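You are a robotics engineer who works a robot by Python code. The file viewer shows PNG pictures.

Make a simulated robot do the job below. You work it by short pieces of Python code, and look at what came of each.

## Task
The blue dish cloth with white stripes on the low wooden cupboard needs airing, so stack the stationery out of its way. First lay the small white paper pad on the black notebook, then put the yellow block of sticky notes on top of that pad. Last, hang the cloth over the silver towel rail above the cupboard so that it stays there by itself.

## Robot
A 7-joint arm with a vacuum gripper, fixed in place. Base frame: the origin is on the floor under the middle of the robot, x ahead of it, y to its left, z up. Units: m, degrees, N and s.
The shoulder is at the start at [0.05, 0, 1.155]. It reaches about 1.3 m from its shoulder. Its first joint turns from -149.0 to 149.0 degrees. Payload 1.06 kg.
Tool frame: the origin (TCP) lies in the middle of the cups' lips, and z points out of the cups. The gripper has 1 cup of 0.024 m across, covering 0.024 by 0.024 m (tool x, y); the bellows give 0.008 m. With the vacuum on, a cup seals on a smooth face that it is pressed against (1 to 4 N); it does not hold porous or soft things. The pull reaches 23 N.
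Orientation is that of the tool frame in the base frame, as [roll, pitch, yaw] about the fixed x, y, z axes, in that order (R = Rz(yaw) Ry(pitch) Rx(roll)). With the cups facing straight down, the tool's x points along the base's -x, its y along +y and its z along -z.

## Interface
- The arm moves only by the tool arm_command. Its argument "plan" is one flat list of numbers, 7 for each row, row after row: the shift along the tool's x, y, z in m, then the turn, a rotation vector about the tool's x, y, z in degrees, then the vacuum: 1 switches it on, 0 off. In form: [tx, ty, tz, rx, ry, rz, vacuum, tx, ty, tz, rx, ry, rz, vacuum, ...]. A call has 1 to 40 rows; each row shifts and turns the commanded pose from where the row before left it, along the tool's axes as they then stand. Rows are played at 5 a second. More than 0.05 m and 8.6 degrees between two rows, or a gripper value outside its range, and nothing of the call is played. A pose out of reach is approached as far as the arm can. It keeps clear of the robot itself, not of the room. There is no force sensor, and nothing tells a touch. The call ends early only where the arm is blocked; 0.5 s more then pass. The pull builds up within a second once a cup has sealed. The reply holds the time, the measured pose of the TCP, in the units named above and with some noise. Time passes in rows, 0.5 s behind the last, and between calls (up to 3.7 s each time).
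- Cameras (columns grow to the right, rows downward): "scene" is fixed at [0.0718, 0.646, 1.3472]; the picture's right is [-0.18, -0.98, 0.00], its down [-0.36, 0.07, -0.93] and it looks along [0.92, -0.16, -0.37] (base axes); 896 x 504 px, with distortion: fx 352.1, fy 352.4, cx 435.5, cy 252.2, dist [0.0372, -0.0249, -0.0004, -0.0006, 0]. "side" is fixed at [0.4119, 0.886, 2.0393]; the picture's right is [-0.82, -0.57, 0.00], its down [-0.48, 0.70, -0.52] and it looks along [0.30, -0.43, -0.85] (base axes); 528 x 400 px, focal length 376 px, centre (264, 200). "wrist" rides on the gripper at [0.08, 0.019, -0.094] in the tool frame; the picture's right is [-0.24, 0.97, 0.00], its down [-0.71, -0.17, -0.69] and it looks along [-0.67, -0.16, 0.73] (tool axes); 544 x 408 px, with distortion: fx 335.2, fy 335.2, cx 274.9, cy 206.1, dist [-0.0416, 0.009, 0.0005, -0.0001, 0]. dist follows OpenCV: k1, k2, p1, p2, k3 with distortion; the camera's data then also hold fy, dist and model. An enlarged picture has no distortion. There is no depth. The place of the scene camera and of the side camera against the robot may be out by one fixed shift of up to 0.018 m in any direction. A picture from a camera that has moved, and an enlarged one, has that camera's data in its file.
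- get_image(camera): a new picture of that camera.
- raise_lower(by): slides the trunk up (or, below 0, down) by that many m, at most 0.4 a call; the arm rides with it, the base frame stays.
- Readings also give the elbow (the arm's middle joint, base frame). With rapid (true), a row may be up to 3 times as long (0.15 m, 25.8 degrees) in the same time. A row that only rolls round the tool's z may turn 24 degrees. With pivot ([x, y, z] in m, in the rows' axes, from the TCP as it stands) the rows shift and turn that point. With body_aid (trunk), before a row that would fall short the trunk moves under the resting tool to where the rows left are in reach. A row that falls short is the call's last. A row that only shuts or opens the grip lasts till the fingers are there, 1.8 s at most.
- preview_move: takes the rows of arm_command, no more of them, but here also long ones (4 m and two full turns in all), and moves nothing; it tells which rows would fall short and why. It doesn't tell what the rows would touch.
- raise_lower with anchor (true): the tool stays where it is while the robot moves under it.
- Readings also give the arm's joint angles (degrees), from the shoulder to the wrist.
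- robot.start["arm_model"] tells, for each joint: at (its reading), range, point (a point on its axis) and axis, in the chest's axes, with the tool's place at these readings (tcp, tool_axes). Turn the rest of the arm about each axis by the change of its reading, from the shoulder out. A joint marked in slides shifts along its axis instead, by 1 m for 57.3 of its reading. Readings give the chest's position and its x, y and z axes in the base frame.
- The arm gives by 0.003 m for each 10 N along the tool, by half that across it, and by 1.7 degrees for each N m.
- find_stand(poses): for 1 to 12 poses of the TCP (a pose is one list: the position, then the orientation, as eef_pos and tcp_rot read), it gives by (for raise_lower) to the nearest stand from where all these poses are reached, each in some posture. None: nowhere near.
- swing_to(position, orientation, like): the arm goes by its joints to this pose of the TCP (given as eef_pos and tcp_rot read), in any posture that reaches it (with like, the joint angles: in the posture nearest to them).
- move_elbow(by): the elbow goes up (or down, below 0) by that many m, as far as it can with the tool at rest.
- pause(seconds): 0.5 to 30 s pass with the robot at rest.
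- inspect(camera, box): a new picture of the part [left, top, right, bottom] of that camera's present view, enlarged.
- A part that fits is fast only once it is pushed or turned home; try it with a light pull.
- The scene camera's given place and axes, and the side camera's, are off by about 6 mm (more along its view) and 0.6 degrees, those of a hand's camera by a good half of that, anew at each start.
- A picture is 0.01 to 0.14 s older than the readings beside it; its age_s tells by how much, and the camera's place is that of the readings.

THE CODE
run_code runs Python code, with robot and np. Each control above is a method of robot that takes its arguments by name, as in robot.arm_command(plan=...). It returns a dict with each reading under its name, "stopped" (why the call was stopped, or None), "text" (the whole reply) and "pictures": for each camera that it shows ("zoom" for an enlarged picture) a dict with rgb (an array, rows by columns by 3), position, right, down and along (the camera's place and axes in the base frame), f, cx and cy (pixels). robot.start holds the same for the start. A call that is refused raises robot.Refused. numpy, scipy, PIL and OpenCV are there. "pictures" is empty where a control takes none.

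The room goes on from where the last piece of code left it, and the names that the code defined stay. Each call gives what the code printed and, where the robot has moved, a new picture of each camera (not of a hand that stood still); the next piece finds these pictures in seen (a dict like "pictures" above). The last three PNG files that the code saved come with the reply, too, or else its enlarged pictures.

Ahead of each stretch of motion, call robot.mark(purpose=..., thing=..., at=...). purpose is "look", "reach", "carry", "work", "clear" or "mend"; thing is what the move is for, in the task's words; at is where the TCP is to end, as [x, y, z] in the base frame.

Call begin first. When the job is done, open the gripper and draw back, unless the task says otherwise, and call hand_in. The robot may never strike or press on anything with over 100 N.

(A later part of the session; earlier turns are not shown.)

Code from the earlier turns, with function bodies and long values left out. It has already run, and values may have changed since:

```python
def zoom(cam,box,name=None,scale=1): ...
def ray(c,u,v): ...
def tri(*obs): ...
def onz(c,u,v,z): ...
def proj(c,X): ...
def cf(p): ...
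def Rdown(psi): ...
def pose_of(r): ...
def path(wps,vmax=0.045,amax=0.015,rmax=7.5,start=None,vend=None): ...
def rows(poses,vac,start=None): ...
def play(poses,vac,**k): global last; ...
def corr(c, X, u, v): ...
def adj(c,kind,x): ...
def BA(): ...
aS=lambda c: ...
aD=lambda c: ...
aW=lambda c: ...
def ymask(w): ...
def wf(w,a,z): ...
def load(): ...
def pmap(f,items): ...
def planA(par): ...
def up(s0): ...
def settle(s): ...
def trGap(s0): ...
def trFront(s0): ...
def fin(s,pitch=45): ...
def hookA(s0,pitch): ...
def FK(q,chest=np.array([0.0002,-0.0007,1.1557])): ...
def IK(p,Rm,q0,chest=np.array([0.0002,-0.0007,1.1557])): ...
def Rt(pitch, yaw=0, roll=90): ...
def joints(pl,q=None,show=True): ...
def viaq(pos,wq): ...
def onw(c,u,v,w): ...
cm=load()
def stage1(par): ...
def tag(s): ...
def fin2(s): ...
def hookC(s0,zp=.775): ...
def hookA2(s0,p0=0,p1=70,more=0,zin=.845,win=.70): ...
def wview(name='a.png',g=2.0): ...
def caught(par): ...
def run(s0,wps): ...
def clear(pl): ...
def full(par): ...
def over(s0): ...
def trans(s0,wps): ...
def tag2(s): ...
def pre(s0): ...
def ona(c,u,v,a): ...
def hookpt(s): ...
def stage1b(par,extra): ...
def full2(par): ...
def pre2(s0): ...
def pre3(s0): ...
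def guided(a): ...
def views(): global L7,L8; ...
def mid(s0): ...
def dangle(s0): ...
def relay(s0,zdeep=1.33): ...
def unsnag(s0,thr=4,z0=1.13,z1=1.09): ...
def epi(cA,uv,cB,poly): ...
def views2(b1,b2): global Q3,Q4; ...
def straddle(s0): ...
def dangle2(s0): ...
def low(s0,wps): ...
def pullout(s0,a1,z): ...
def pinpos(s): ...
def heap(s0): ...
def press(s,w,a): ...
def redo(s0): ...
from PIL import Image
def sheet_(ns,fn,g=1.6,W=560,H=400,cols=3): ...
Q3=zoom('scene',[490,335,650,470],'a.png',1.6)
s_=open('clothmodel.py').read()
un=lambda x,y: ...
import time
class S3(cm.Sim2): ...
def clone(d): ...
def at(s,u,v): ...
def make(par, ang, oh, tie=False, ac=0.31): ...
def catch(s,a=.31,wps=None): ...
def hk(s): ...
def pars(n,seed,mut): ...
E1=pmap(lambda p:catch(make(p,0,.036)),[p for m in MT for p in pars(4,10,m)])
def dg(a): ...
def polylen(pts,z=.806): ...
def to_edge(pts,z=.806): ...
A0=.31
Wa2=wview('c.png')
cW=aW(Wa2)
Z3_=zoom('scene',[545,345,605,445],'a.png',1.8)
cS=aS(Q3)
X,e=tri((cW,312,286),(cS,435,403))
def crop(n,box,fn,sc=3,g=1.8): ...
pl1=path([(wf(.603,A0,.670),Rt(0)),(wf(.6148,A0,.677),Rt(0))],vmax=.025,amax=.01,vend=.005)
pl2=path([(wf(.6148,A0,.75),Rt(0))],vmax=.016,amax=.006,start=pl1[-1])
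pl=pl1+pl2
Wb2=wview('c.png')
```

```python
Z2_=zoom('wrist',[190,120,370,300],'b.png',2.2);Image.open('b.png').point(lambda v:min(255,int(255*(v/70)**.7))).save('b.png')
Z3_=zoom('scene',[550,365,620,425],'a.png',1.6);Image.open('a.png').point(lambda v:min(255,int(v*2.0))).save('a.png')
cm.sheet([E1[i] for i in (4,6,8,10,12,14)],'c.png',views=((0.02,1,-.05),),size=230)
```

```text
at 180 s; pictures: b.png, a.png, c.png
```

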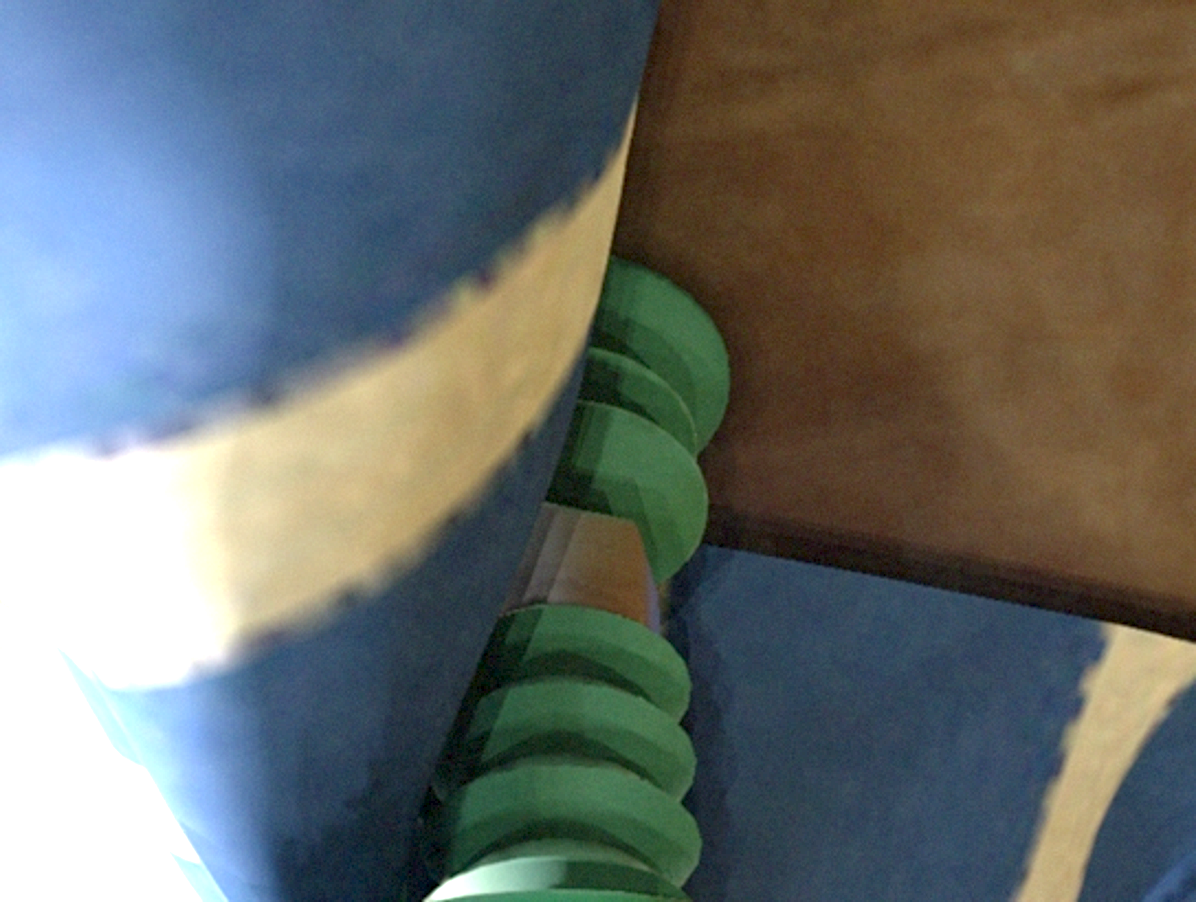

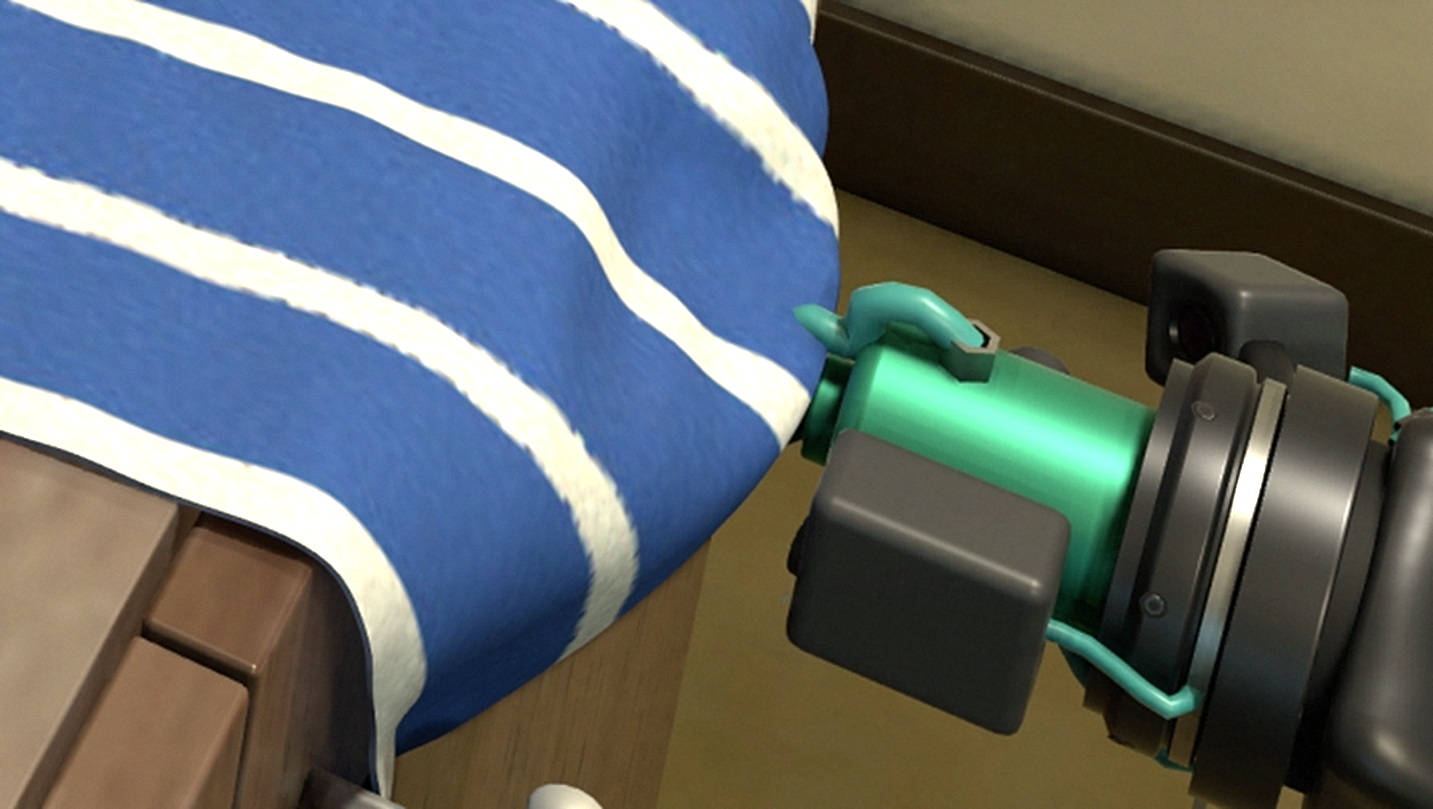

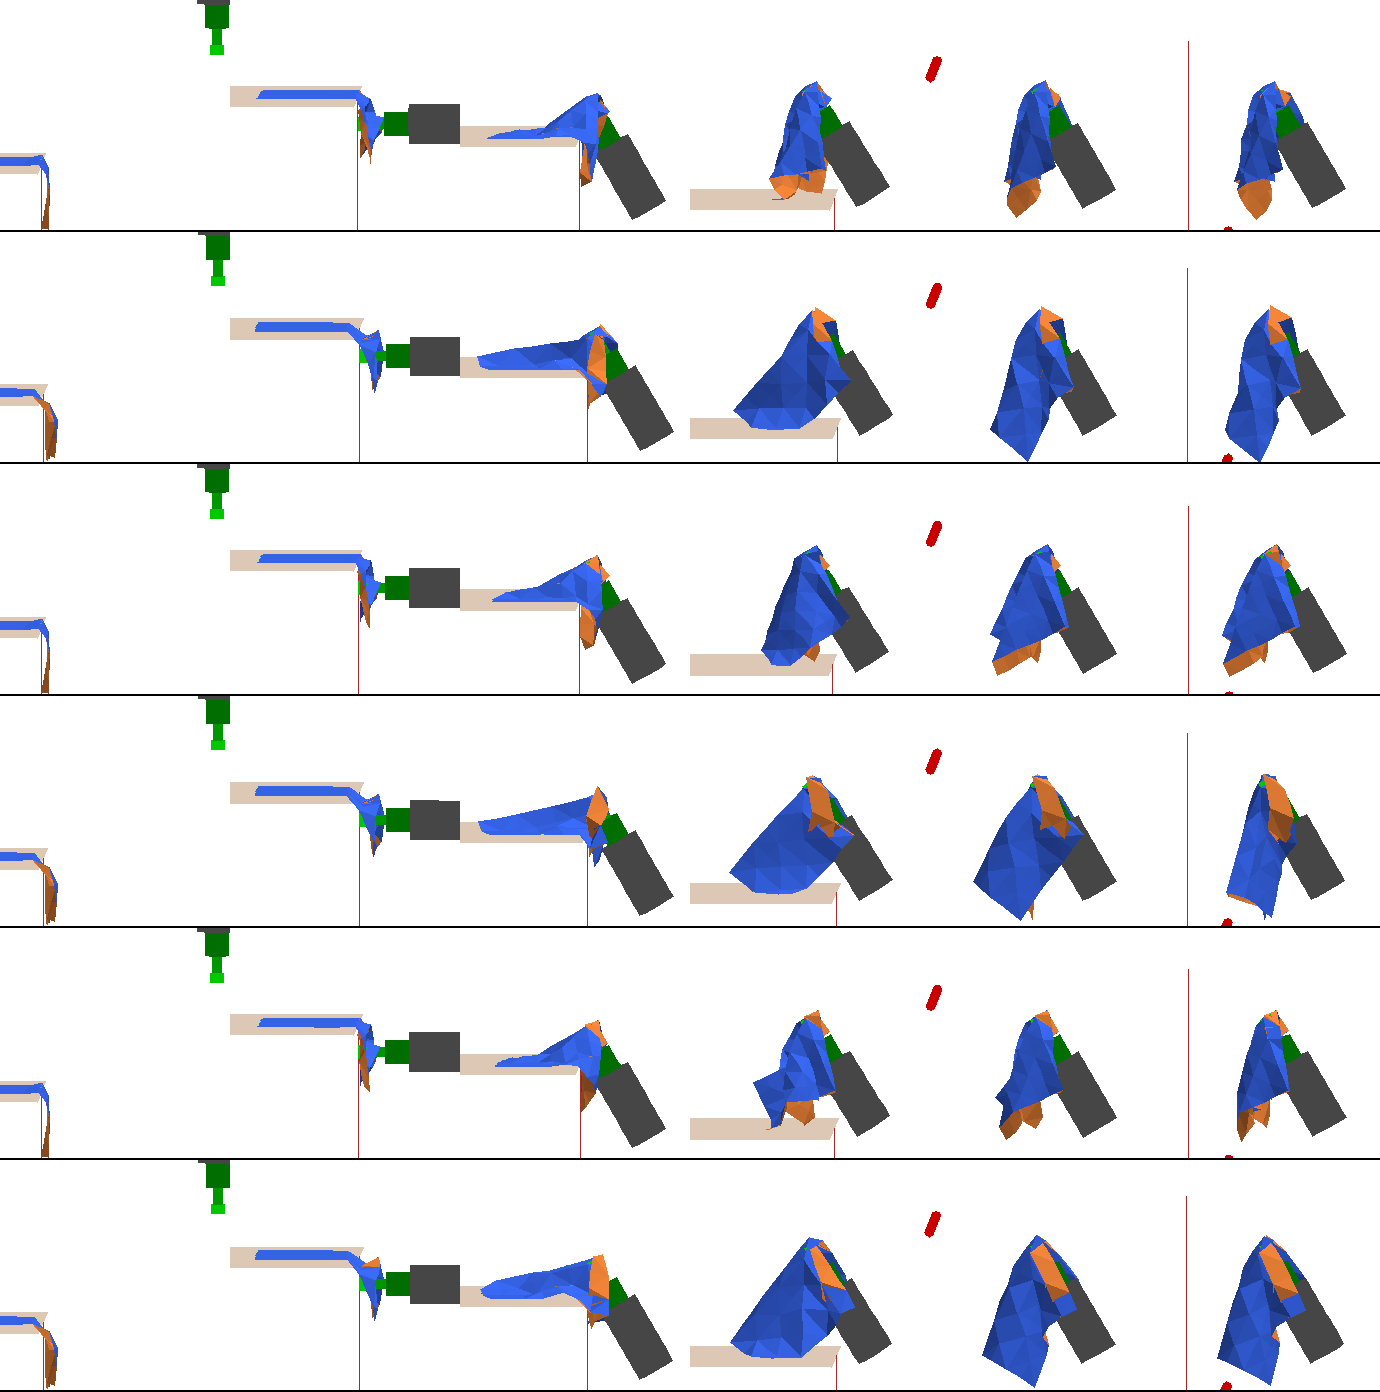

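```python
def rolled(p):
    s=make(p,12,.042,ac=.312);N=s.N
    e=np.nonzero((s.uv[:,0]<1e-6)&(s.uv[:,1]>.04)&(s.uv[:,1]<.23))[0];m=np.nonzero((abs(s.uv[:,0]-.045)<.021)&(abs(s.uv[:,1]-.125)<.05))[0]
    s.jump((.6155,.31,.665),cm.U(0));n=int(1.4/s.dt)
    for i in range(n):
        f=(i+1)/n;z=.665+.085*np.clip((f-.15)/.85,0,1)
        s.V[e,0]+=s.dt*np.clip(4000*(.614-s.X[e,0])-40*s.V[e,0],-60,60)
        s.V[m,0]+=s.dt*np.clip(1500*(.60-.028*f-s.X[m,0])-30*s.V[m,0],-12,12)
        s.step(np.array([.6155,.31,z]),s.u)
    s.snaps=[];s.move(s.p,T=.6);s.edge=at(s,0,.12)@s.X;s.nose=s.X[:,0].min();return s
rg=np.random.default_rng(5)
PP=[dict(N=int(rg.integers(10,14)),lb=rg.uniform(.013,.018),mu=rg.uniform(.45,.65),mut=rg.uniform(.5,1.2),mur=.3,seed=100+i,selfc=True,ke=4e5,cam=bool(i%2)) for i in range(20)]
t=time.time();RO=pmap(rolled,PP);print(time.time()-t)
for p,s in zip(PP,RO):print(p['N'],round(p['lb'],3),round(p['mut'],2),np.round(s.edge,3),round(s.nose,3),np.round(s.X[0],3))
X,e=tri((aW(Wb2),476,304),(aS(Q3),396,448));print('real corner',cf(X),e)
def grid(sims,fn,view,k=-1,cols=5,size=260):
    ims=[np.array(cm.draw(s,s.snaps[k],view,size,size*2.6)) for s in sims]
    while len(ims)%cols:ims.append(ims[0]*0+255)
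    Image.fromarray(np.vstack([np.hstack(ims[i:i+cols]) for i in range(0,len(ims),cols)])).save(fn)
grid(RO,'a.png',(.05,1,-.75))
```

```text
33.63968873023987
12 0.017 0.7 [0.615 0.306 0.763] 0.564 [0.608 0.219 0.678]
13 0.013 0.79 [0.614 0.301 0.764] 0.566 [0.61  0.219 0.678]
10 0.013 0.96 [0.605 0.313 0.762] 0.57 [0.611 0.24  0.687]
10 0.014 1.18 [0.584 0.29  0.757] 0.566 [0.597 0.224 0.682]
10 0.017 0.85 [0.606 0.3   0.76 ] 0.573 [0.615 0.219 0.68 ]
13 0.016 0.89 [0.614 0.301 0.763] 0.568 [0.612 0.221 0.682]
13 0.017 0.98 [0.616 0.303 0.761] 0.567 [0.609 0.218 0.681]
11 0.017 1.13 [0.61  0.307 0.767] 0.579 [0.613 0.214 0.69 ]
13 0.013 0.5 [0.616 0.303 0.762] 0.565 [0.601 0.216 0.682]
13 0.016 0.64 [0.616 0.302 0.761] 0.567 [0.61  0.221 0.678]
12 0.017 0.6 [0.616 0.309 0.763] 0.564 [0.608 0.222 0.682]
11 0.016 1.06 [0.611 0.309 0.767] 0.561 [0.587 0.241 0.684]
13 0.015 0.85 [0.616 0.303 0.762] 0.568 [0.61  0.221 0.678]
10 0.016 0.51 [0.613 0.305 0.762] 0.574 [0.61  0.234 0.691]
11 0.013 0.76 [0.612 0.306 0.765] 0.574 [0.614 0.227 0.679]
13 0.018 1.16 [0.616 0.302 0.76 ] 0.568 [0.614 0.221 0.677]
11 0.014 0.97 [0.612 0.305 0.766] 0.569 [0.601 0.224 0.679]
12 0.016 0.66 [0.613 0.304 0.764] 0.563 [0.612 0.215 0.685]
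11 0.014 0.94 [0.604 0.317 0.769] 0.577 [0.615 0.243 0.682]
12 0.015 0.64 [0.615 0.302 0.758] 0.566 [0.612 0.214 0.68 ]
real corner [0.6036 0.2354 0.6732] [0.00022496077849378567, 0.00022496077849376965]
at 180 s; pictures: a.png
```

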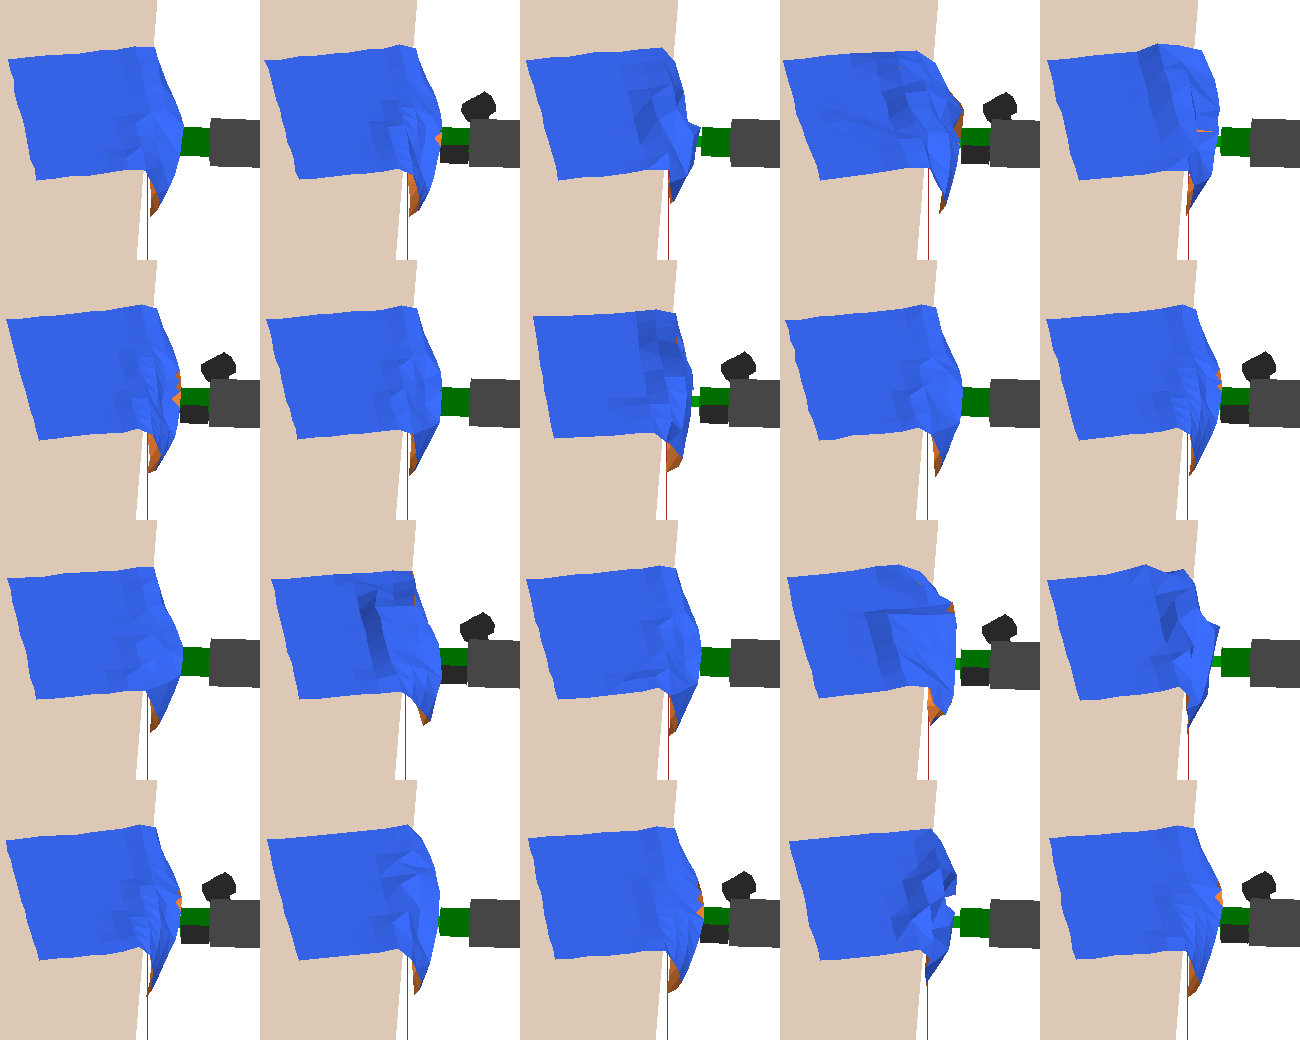

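```python
RS_=[s for s in RO if s.edge[0]>.6115];print(len(RS_))
TAIL=[(.62,.925,59),(.668,1.0,58),(.76,1.09,60),(.80,1.2,60)]
def cont(a):
    s0,wps=a;s=clone(s0);s.snaps=[]
    for w,z,p in wps:s.move((w,.31,z),cm.U(p),v=.12)
    s.move(s.p,T=.8);return s
def hk(s):
    if s.X[:,2].min()<.3:return 'FLOOR'
    if s.X[:,2].min()<.84:return 'FELL'
    P=s.Ss@s.X;d=np.linalg.norm(P-(s.p+s.u*.003),axis=1);k=np.argsort(d)[:6];return '%d,%d'%tuple(np.round(100*s.U[k].mean(0)))
CV={'proven':[(.615,.795,2),(.607,.83,32),(.607,.865,60)]+TAIL,
    'early':[(.605,.765,55),(.605,.81,60),(.607,.865,60)]+TAIL,
    'back':[(.575,.77,15),(.58,.775,60),(.605,.81,60),(.607,.865,60)]+TAIL}
RES={}
for k,v in CV.items():
    t=time.time();RES[k]=pmap(cont,[(s,v) for s in RS_]);print(k,[hk(s) for s in RES[k]],round(time.time()-t))
```

```text
14
proven ['5,13', '10,14', '10,14', '3,14', '3,14', '0,13', 'FELL', '6,12', '8,10', '6,14', '5,14', '7,15', '0,15', '4,16'] 54
early ['FELL', '6,13', '8,14', '3,14', '3,13', '4,13', 'FELL', 'FELL', '9,11', '9,13', '5,13', '4,13', '4,15', 'FELL'] 55
back ['FELL', '3,14', '9,13', '5,13', 'FELL', '5,14', 'FELL', 'FELL', 'FELL', '10,13', '5,13', '4,13', '7,15', 'FELL'] 56
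at 180 s; pictures: none, as the robot has not moved
```

```python
CV.update({
 'push':[(.615,.815,0),(.655,.822,3),(.665,.87,35),(.69,.96,55),(.74,1.05,60),(.80,1.2,60)],
 'flatrise':[(.615,.815,0),(.625,.87,10),(.65,.93,45),(.69,1.0,58),(.76,1.09,60),(.80,1.2,60)],
 'fwd':[(.615,.795,2),(.615,.83,25),(.64,.88,45),(.68,.95,54),(.72,1.02,60),(.76,1.09,60),(.80,1.2,60)],
 'push2':[(.613,.80,10),(.63,.825,18),(.65,.85,28),(.66,.92,50),(.69,1.0,58),(.76,1.09,60),(.80,1.2,60)]})
for k in ['push','flatrise','fwd','push2']:
    t=time.time();RES[k]=pmap(cont,[(s,CV[k]) for s in RS_]);print(k,[hk(s) for s in RES[k]],round(time.time()-t))
cm.sheet([RES['proven'][i] for i in (0,1,3,5,6,7)],'a.png',views=((0.02,1,-.05),),size=220,sel=[0,1,2,3,4,7])
```

```text
push ['12,15', '0,13', '9,14', '11,14', '0,13', '10,14', '11,15', '0,14', 'FELL', '9,13', '10,14', '13,14', '11,15', '11,16'] 50
flatrise ['FELL', '7,14', '10,13', '5,14', '2,14', '4,12', 'FELL', '2,14', 'FELL', '5,13', '10,13', '6,13', '7,14', '0,15'] 52
fwd ['4,12', '7,14', '10,14', '0,14', '5,14', '0,13', '7,14', '2,14', 'FELL', '7,14', '5,14', 'FELL', '9,15', '2,15'] 51
push2 ['8,14', '9,14', '10,14', '6,14', '0,13', '10,14', '11,14', '0,12', 'FELL', '8,14', '4,14', '10,14', '8,15', '7,15'] 54
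at 180 s; pictures: a.png
```

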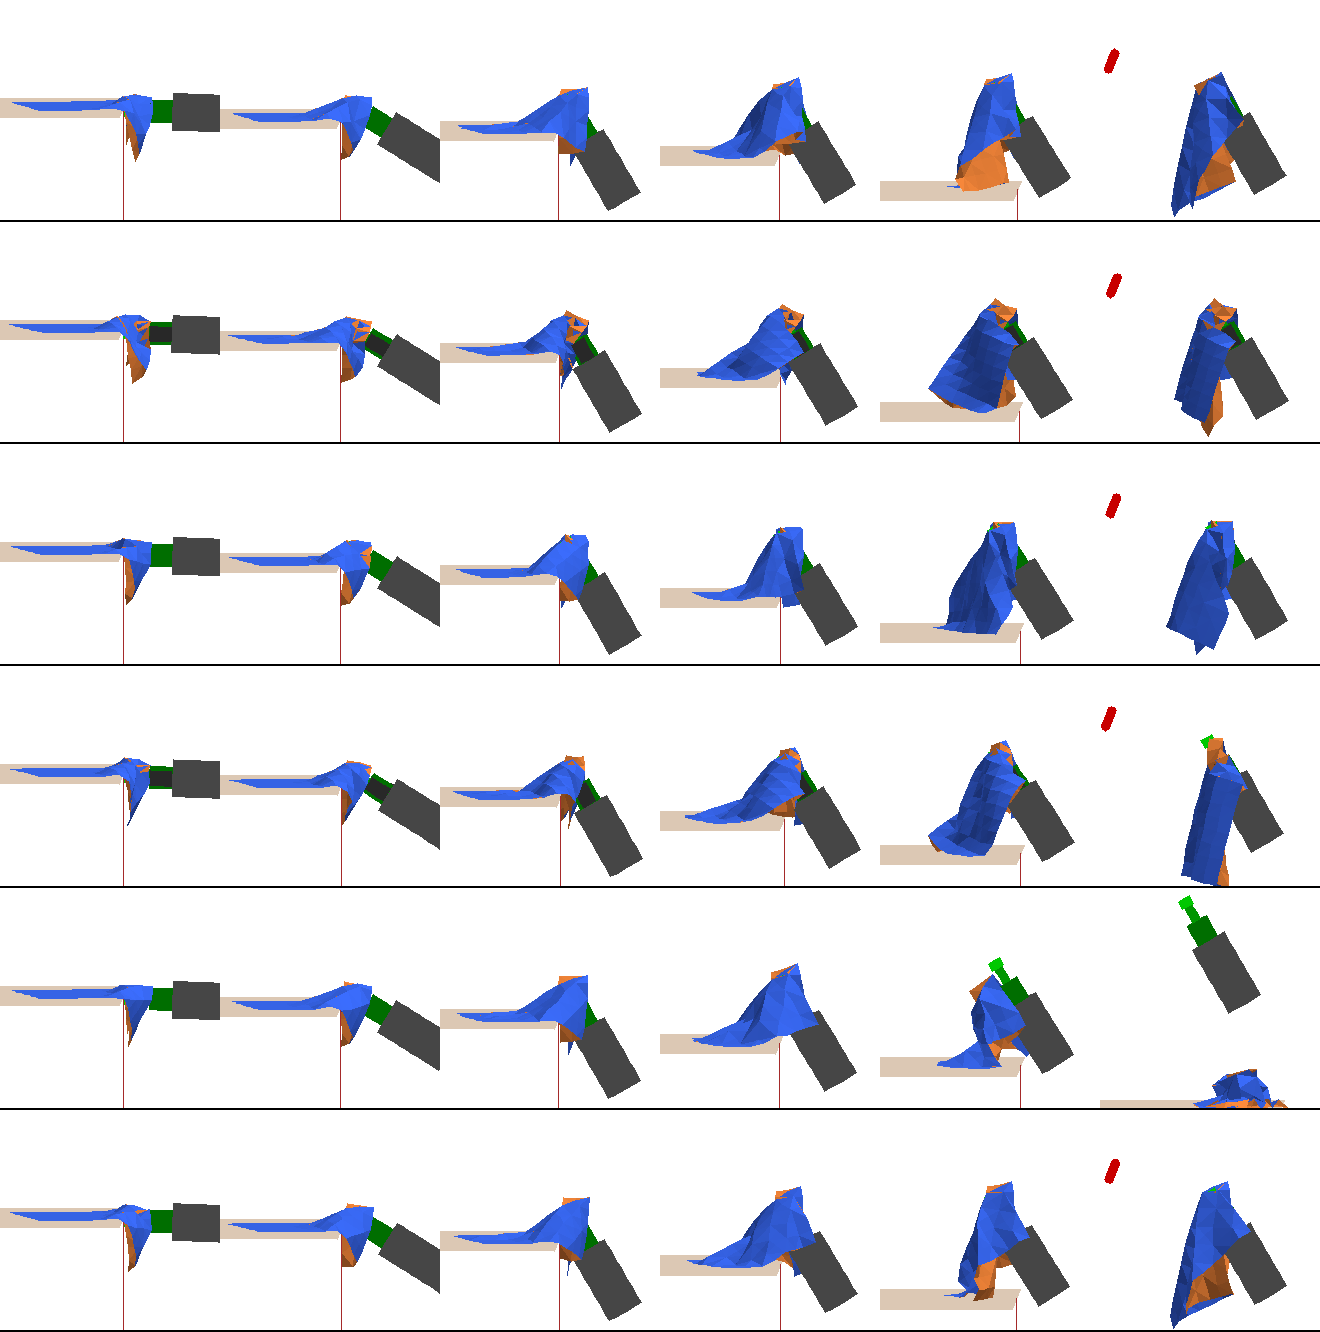

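```python
import textwrap
i0=s_.rindex('    def step(s,p,u):');srcstep=textwrap.dedent(s_[i0:]).replace('np.maximum(.007-l,0)*3e3','np.minimum(np.maximum(.0075-l,0)*2.5e4,70)').replace('s.k%16==0','s.k%8==0').replace('query_pairs(.009','query_pairs(.0095')
ns={'np':np};exec(srcstep,ns);step2=ns['step']
def _st(s,p,u):
    if s.tie is not None:
        r=s.tie;d=r@s.X;l=np.linalg.norm(d)+1e-9;f=min(2e4*max(l-.012,0),300)
        s.V-=s.dt*np.outer(r,d/l*f+30*(r@s.V))
    step2(s,p,u)
S3.step=_st
def clr2(wps,a=.31,start=None):
    pl=path([(wf(w,a,z),Rt(p)) for w,z,p in wps],vmax=.004,amax=.004,rmax=1,start=start);m=[]
    for p,R in pl:
        pts=[]
        for s0,r in((.045,.024),(.092,.04),(.135,.045),(.2,.045),(.23,.045),(.115,.045)):pts.append(p+R@np.array([0,r,-s0]))
        for s0,r in((.08,.04),(.1,.048),(.12,.045)):pts.append(p+R@np.array([.088,r,-s0]))
        pts+=[p+R@np.array([0,y,-s0]) for s0,y in zip(np.linspace(.045,.092,6),[.024]*6)]+[p+R@np.array([0,.042,-s0]) for s0 in np.linspace(.092,.23,12)]
        C=np.array([cf(q) for q in pts]);dw=.617-C[:,0];dz=C[:,2]-.801
        d=np.where((dw<0)&(dz<0),np.maximum(dw,dz),np.hypot(np.maximum(dw,0),np.maximum(dz,0)));m.append(d.min())
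    return round(min(m),4)
CV.update({'pA':[(.615,.818,0),(.648,.826,0),(.655,.86,12),(.662,.91,33),(.685,.975,52),(.74,1.06,60),(.80,1.2,60)],
           'pB':[(.615,.818,0),(.645,.828,0),(.67,.85,3),(.68,.89,18),(.69,.94,38),(.71,1.0,55),(.75,1.08,60),(.80,1.2,60)]})
for k in ['proven','push','pA','pB']:print(k,clr2(CV[k]))
for k in ['proven','pA','pB']:
    t=time.time();RES[k]=pmap(cont,[(s,CV[k]) for s in RS_]);print(k,[hk(s) for s in RES[k]],round(time.time()-t))
cm.sheet([RES['pA'][i] for i in (0,1,3,4,6,7)],'a.png',views=((0.02,1,-.05),),size=220,sel=[0,1,2,3,4,7])
```

```text
proven 0.0072
push -0.0124
pA -0.0009
pB -0.005
proven ['9,14', 'FELL', '9,14', '6,15', 'FELL', '2,15', '10,13', '6,13', 'FELL', '8,13', '8,14', 'FELL', '6,15', '5,16'] 60
pA ['11,14', '9,15', '10,13', '11,15', '11,14', '10,14', '11,14', '11,14', '8,6', '8,13', '6,16', '10,14', '9,15', '6,17'] 58
pB ['11,14', 'FELL', '10,13', '11,15', '11,14', '7,16', '10,14', '8,13', '9,4', '3,12', 'FELL', '5,14', '11,15', '8,17'] 58
at 180 s; pictures: a.png
```

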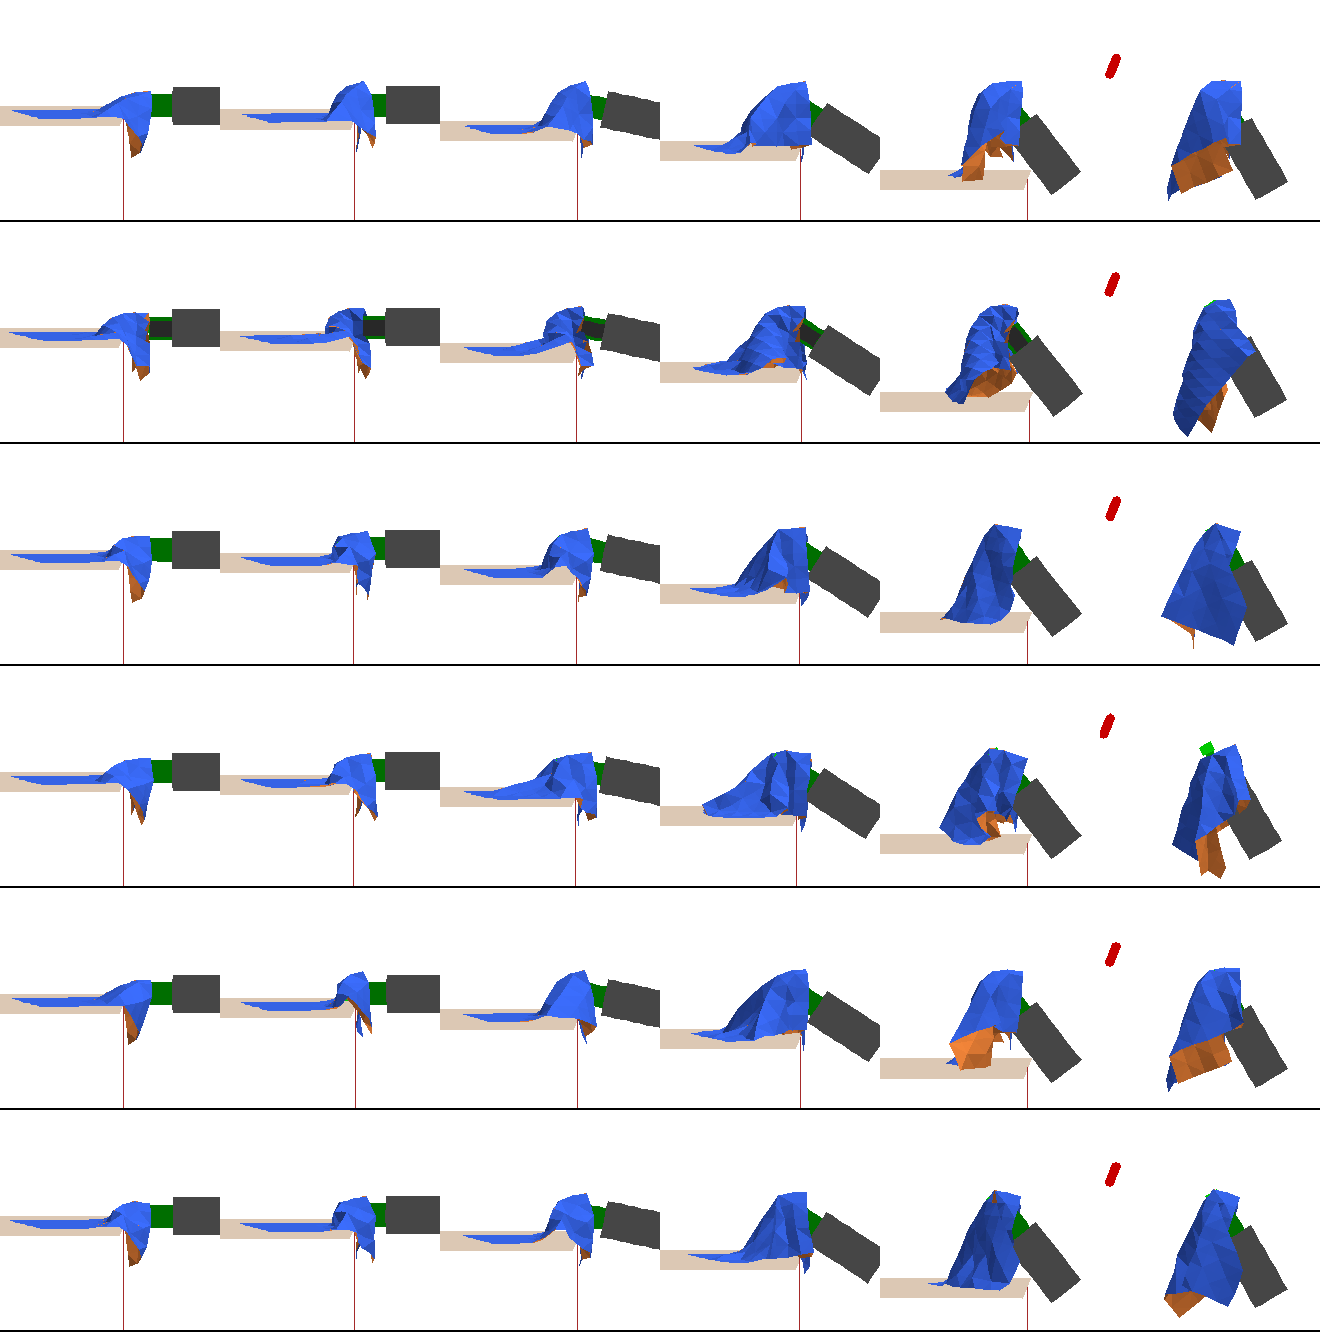

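```python
CV.update({'pC':[(.615,.818,0),(.648,.829,0),(.652,.866,10),(.654,.92,30),(.672,.99,51),(.73,1.08,60),(.80,1.2,60)],
           'pD':[(.615,.816,0),(.647,.826,-4),(.648,.865,12),(.645,.915,36),(.66,.985,56),(.725,1.08,60),(.80,1.2,60)]})
for k in ['pC','pD']:print(k,clr2(CV[k]),[clr2(CV[k][i+1:i+2],start=(wf(CV[k][i][0],.31,CV[k][i][1]),Rt(CV[k][i][2]))) for i in range(6)])
for k in ['pC','pD']:
    t=time.time();RES[k]=pmap(cont,[(s,CV[k]) for s in RS_]);print(k,[hk(s) for s in RES[k]],round(time.time()-t))
grid(RES['pC'],'a.png',(.5,1,-.3))
```

```text
pC 0.014 [np.float64(0.0146), np.float64(0.0148), np.float64(0.0358), np.float64(0.0342), np.float64(0.0206), np.float64(0.0607)]
pD 0.0167 [np.float64(0.0171), np.float64(0.0172), np.float64(0.0296), np.float64(0.0254), np.float64(0.0147), np.float64(0.0606)]
pC ['11,14', '2,16', '9,13', '11,15', '11,14', '1,10', '7,13', '10,13', '10,5', '7,13', '5,16', '5,14', '11,14', '6,17'] 55
pD ['9,14', '6,17', '10,14', '10,16', '11,14', '6,14', '8,12', '8,12', 'FELL', '6,12', '3,15', '6,15', '8,14', '6,17'] 58
at 180 s; pictures: a.png
```

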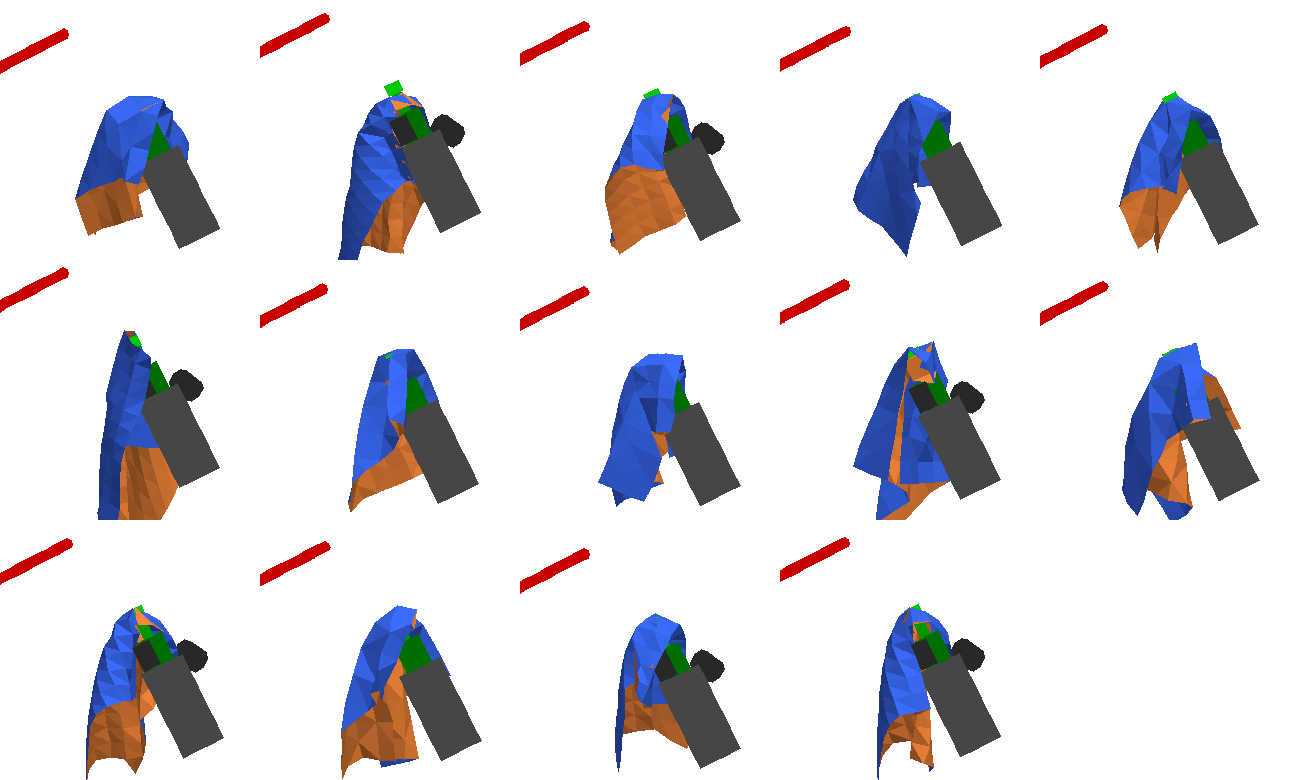

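```python
pl1=path([(wf(.6145,A0,.80),Rt(0)),(wf(.6145,A0,.819),Rt(0))],vmax=.018,amax=.007,vend=.005)
pl2=path([(wf(.648,A0,.829),Rt(0))],vmax=.014,amax=.006,start=pl1[-1])
pl=pl1+pl2
print([np.round(cf(p),4).tolist() for p,_ in pl])
robot.mark(purpose='reach',thing='blue dish cloth',at=[float(x) for x in pl[-1][0]])
r=play(pl,0)
Wb3=wview('c.png',2.5);views2([490,310,640,435],[255,180,355,260])
```

```text
[[0.6147, 0.31, 0.7565], [0.6146, 0.31, 0.7696], [0.6145, 0.31, 0.7864], [0.6145, 0.31, 0.8031], [0.6145, 0.31, 0.8143], [0.6145, 0.31, 0.819], [0.6201, 0.31, 0.8207], [0.6312, 0.31, 0.824], [0.6424, 0.31, 0.8273], [0.648, 0.31, 0.829]]
n 10 stopped None pos [0.678  0.2382 0.8286] err [ 0.0006 -0.0008 -0.0004] ang 0.25 joints [-11.7, 57.1, 3.5, 3.3, -50.7, 45.5, -49.3] chest [0.0002, -0.0006, 1.1557]
at 182 s; pictures: scene, wrist, side, c.png, a.png, b.png
```

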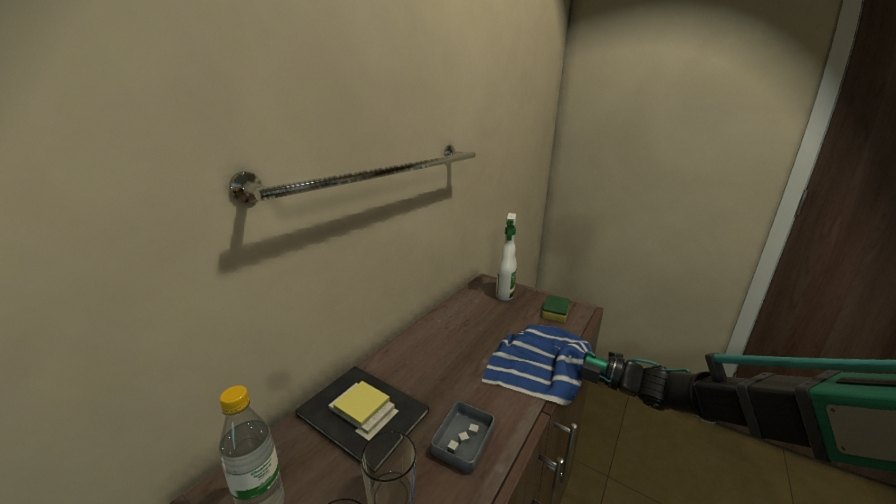

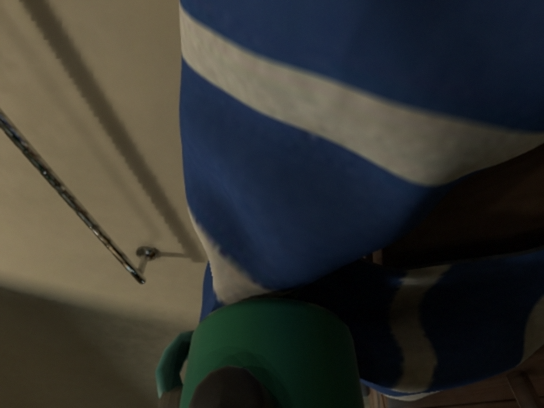

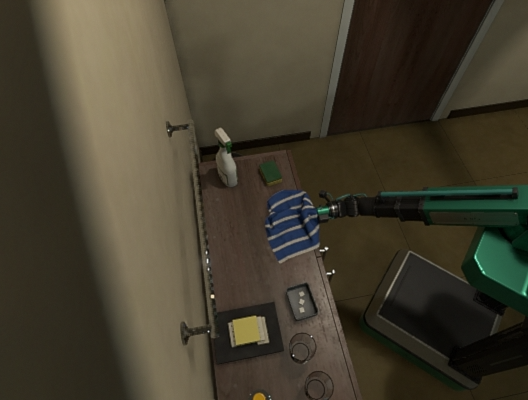

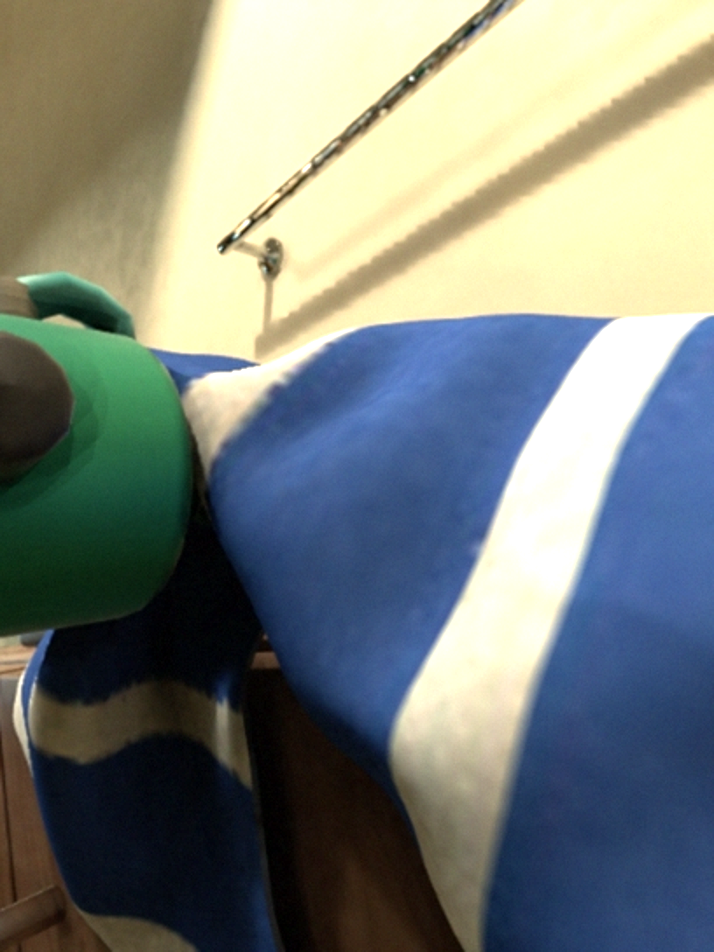

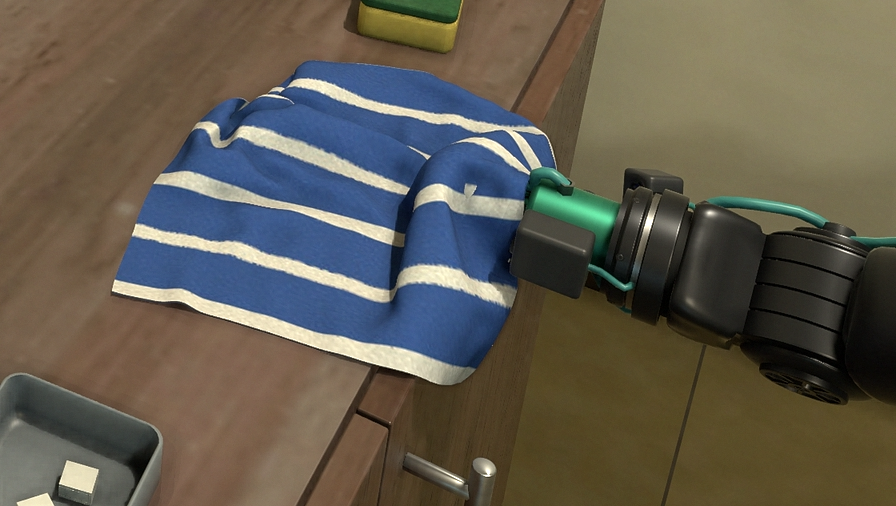

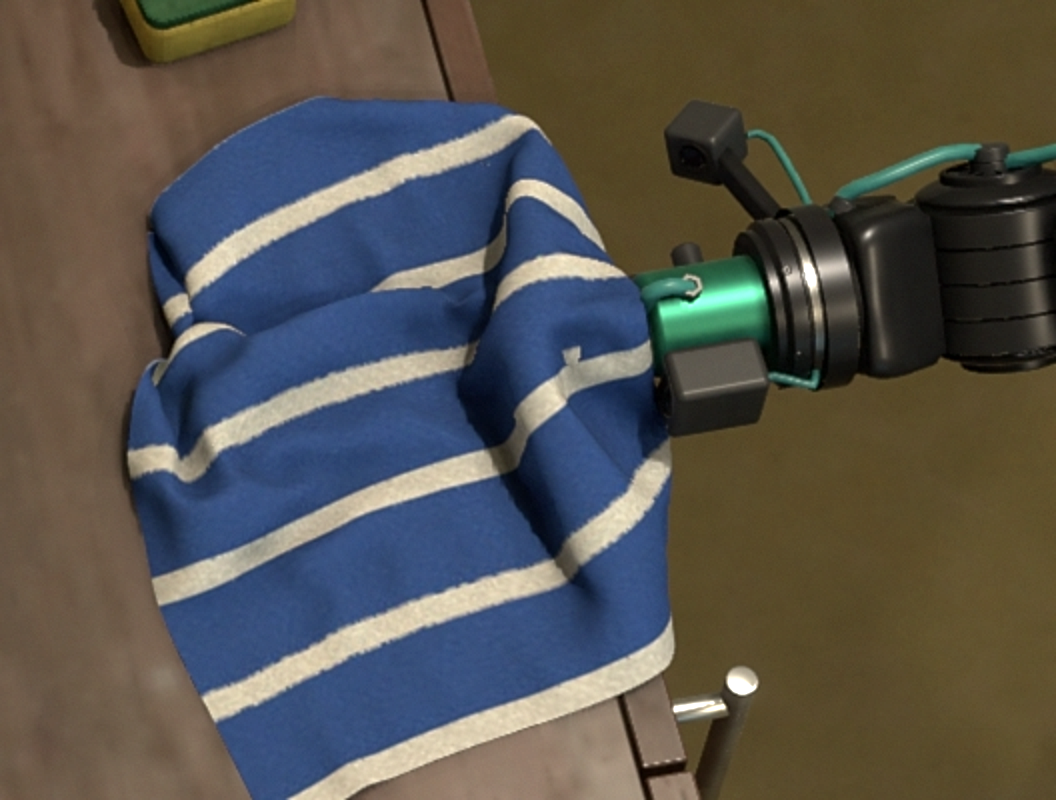

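```python
wps=[(.652,.864,13),(.66,.915,33),(.672,.965,46)]
print(clr2(wps))
pl=path([(wf(w,A0,z),Rt(p)) for w,z,p in wps],vmax=.026,amax=.008,rmax=6)
js=joints(pl,show=False);print(np.round(js[-1]),clear(pl))
robot.mark(purpose='carry',thing='blue dish cloth',at=[float(x) for x in pl[-1][0]])
r=play(pl,0)
Wb3=wview('c.png',2.5);views2([470,260,650,420],[240,160,360,260])
```

```text
0.0146
[-16.  60.   6.   5. -20.  80. -65.] [0.0202 0.3957 0.4466]
n 10 stopped None pos [0.6952 0.2556 0.9641] err [ 0.0008 -0.0004 -0.0009] ang 0.3 joints [-16.3, 60.2, 5.2, 5.1, -20.0, 80.0, -64.7] chest [0.0002, -0.0006, 1.1557]
at 185 s; pictures: scene, wrist, side, c.png, a.png, b.png
```

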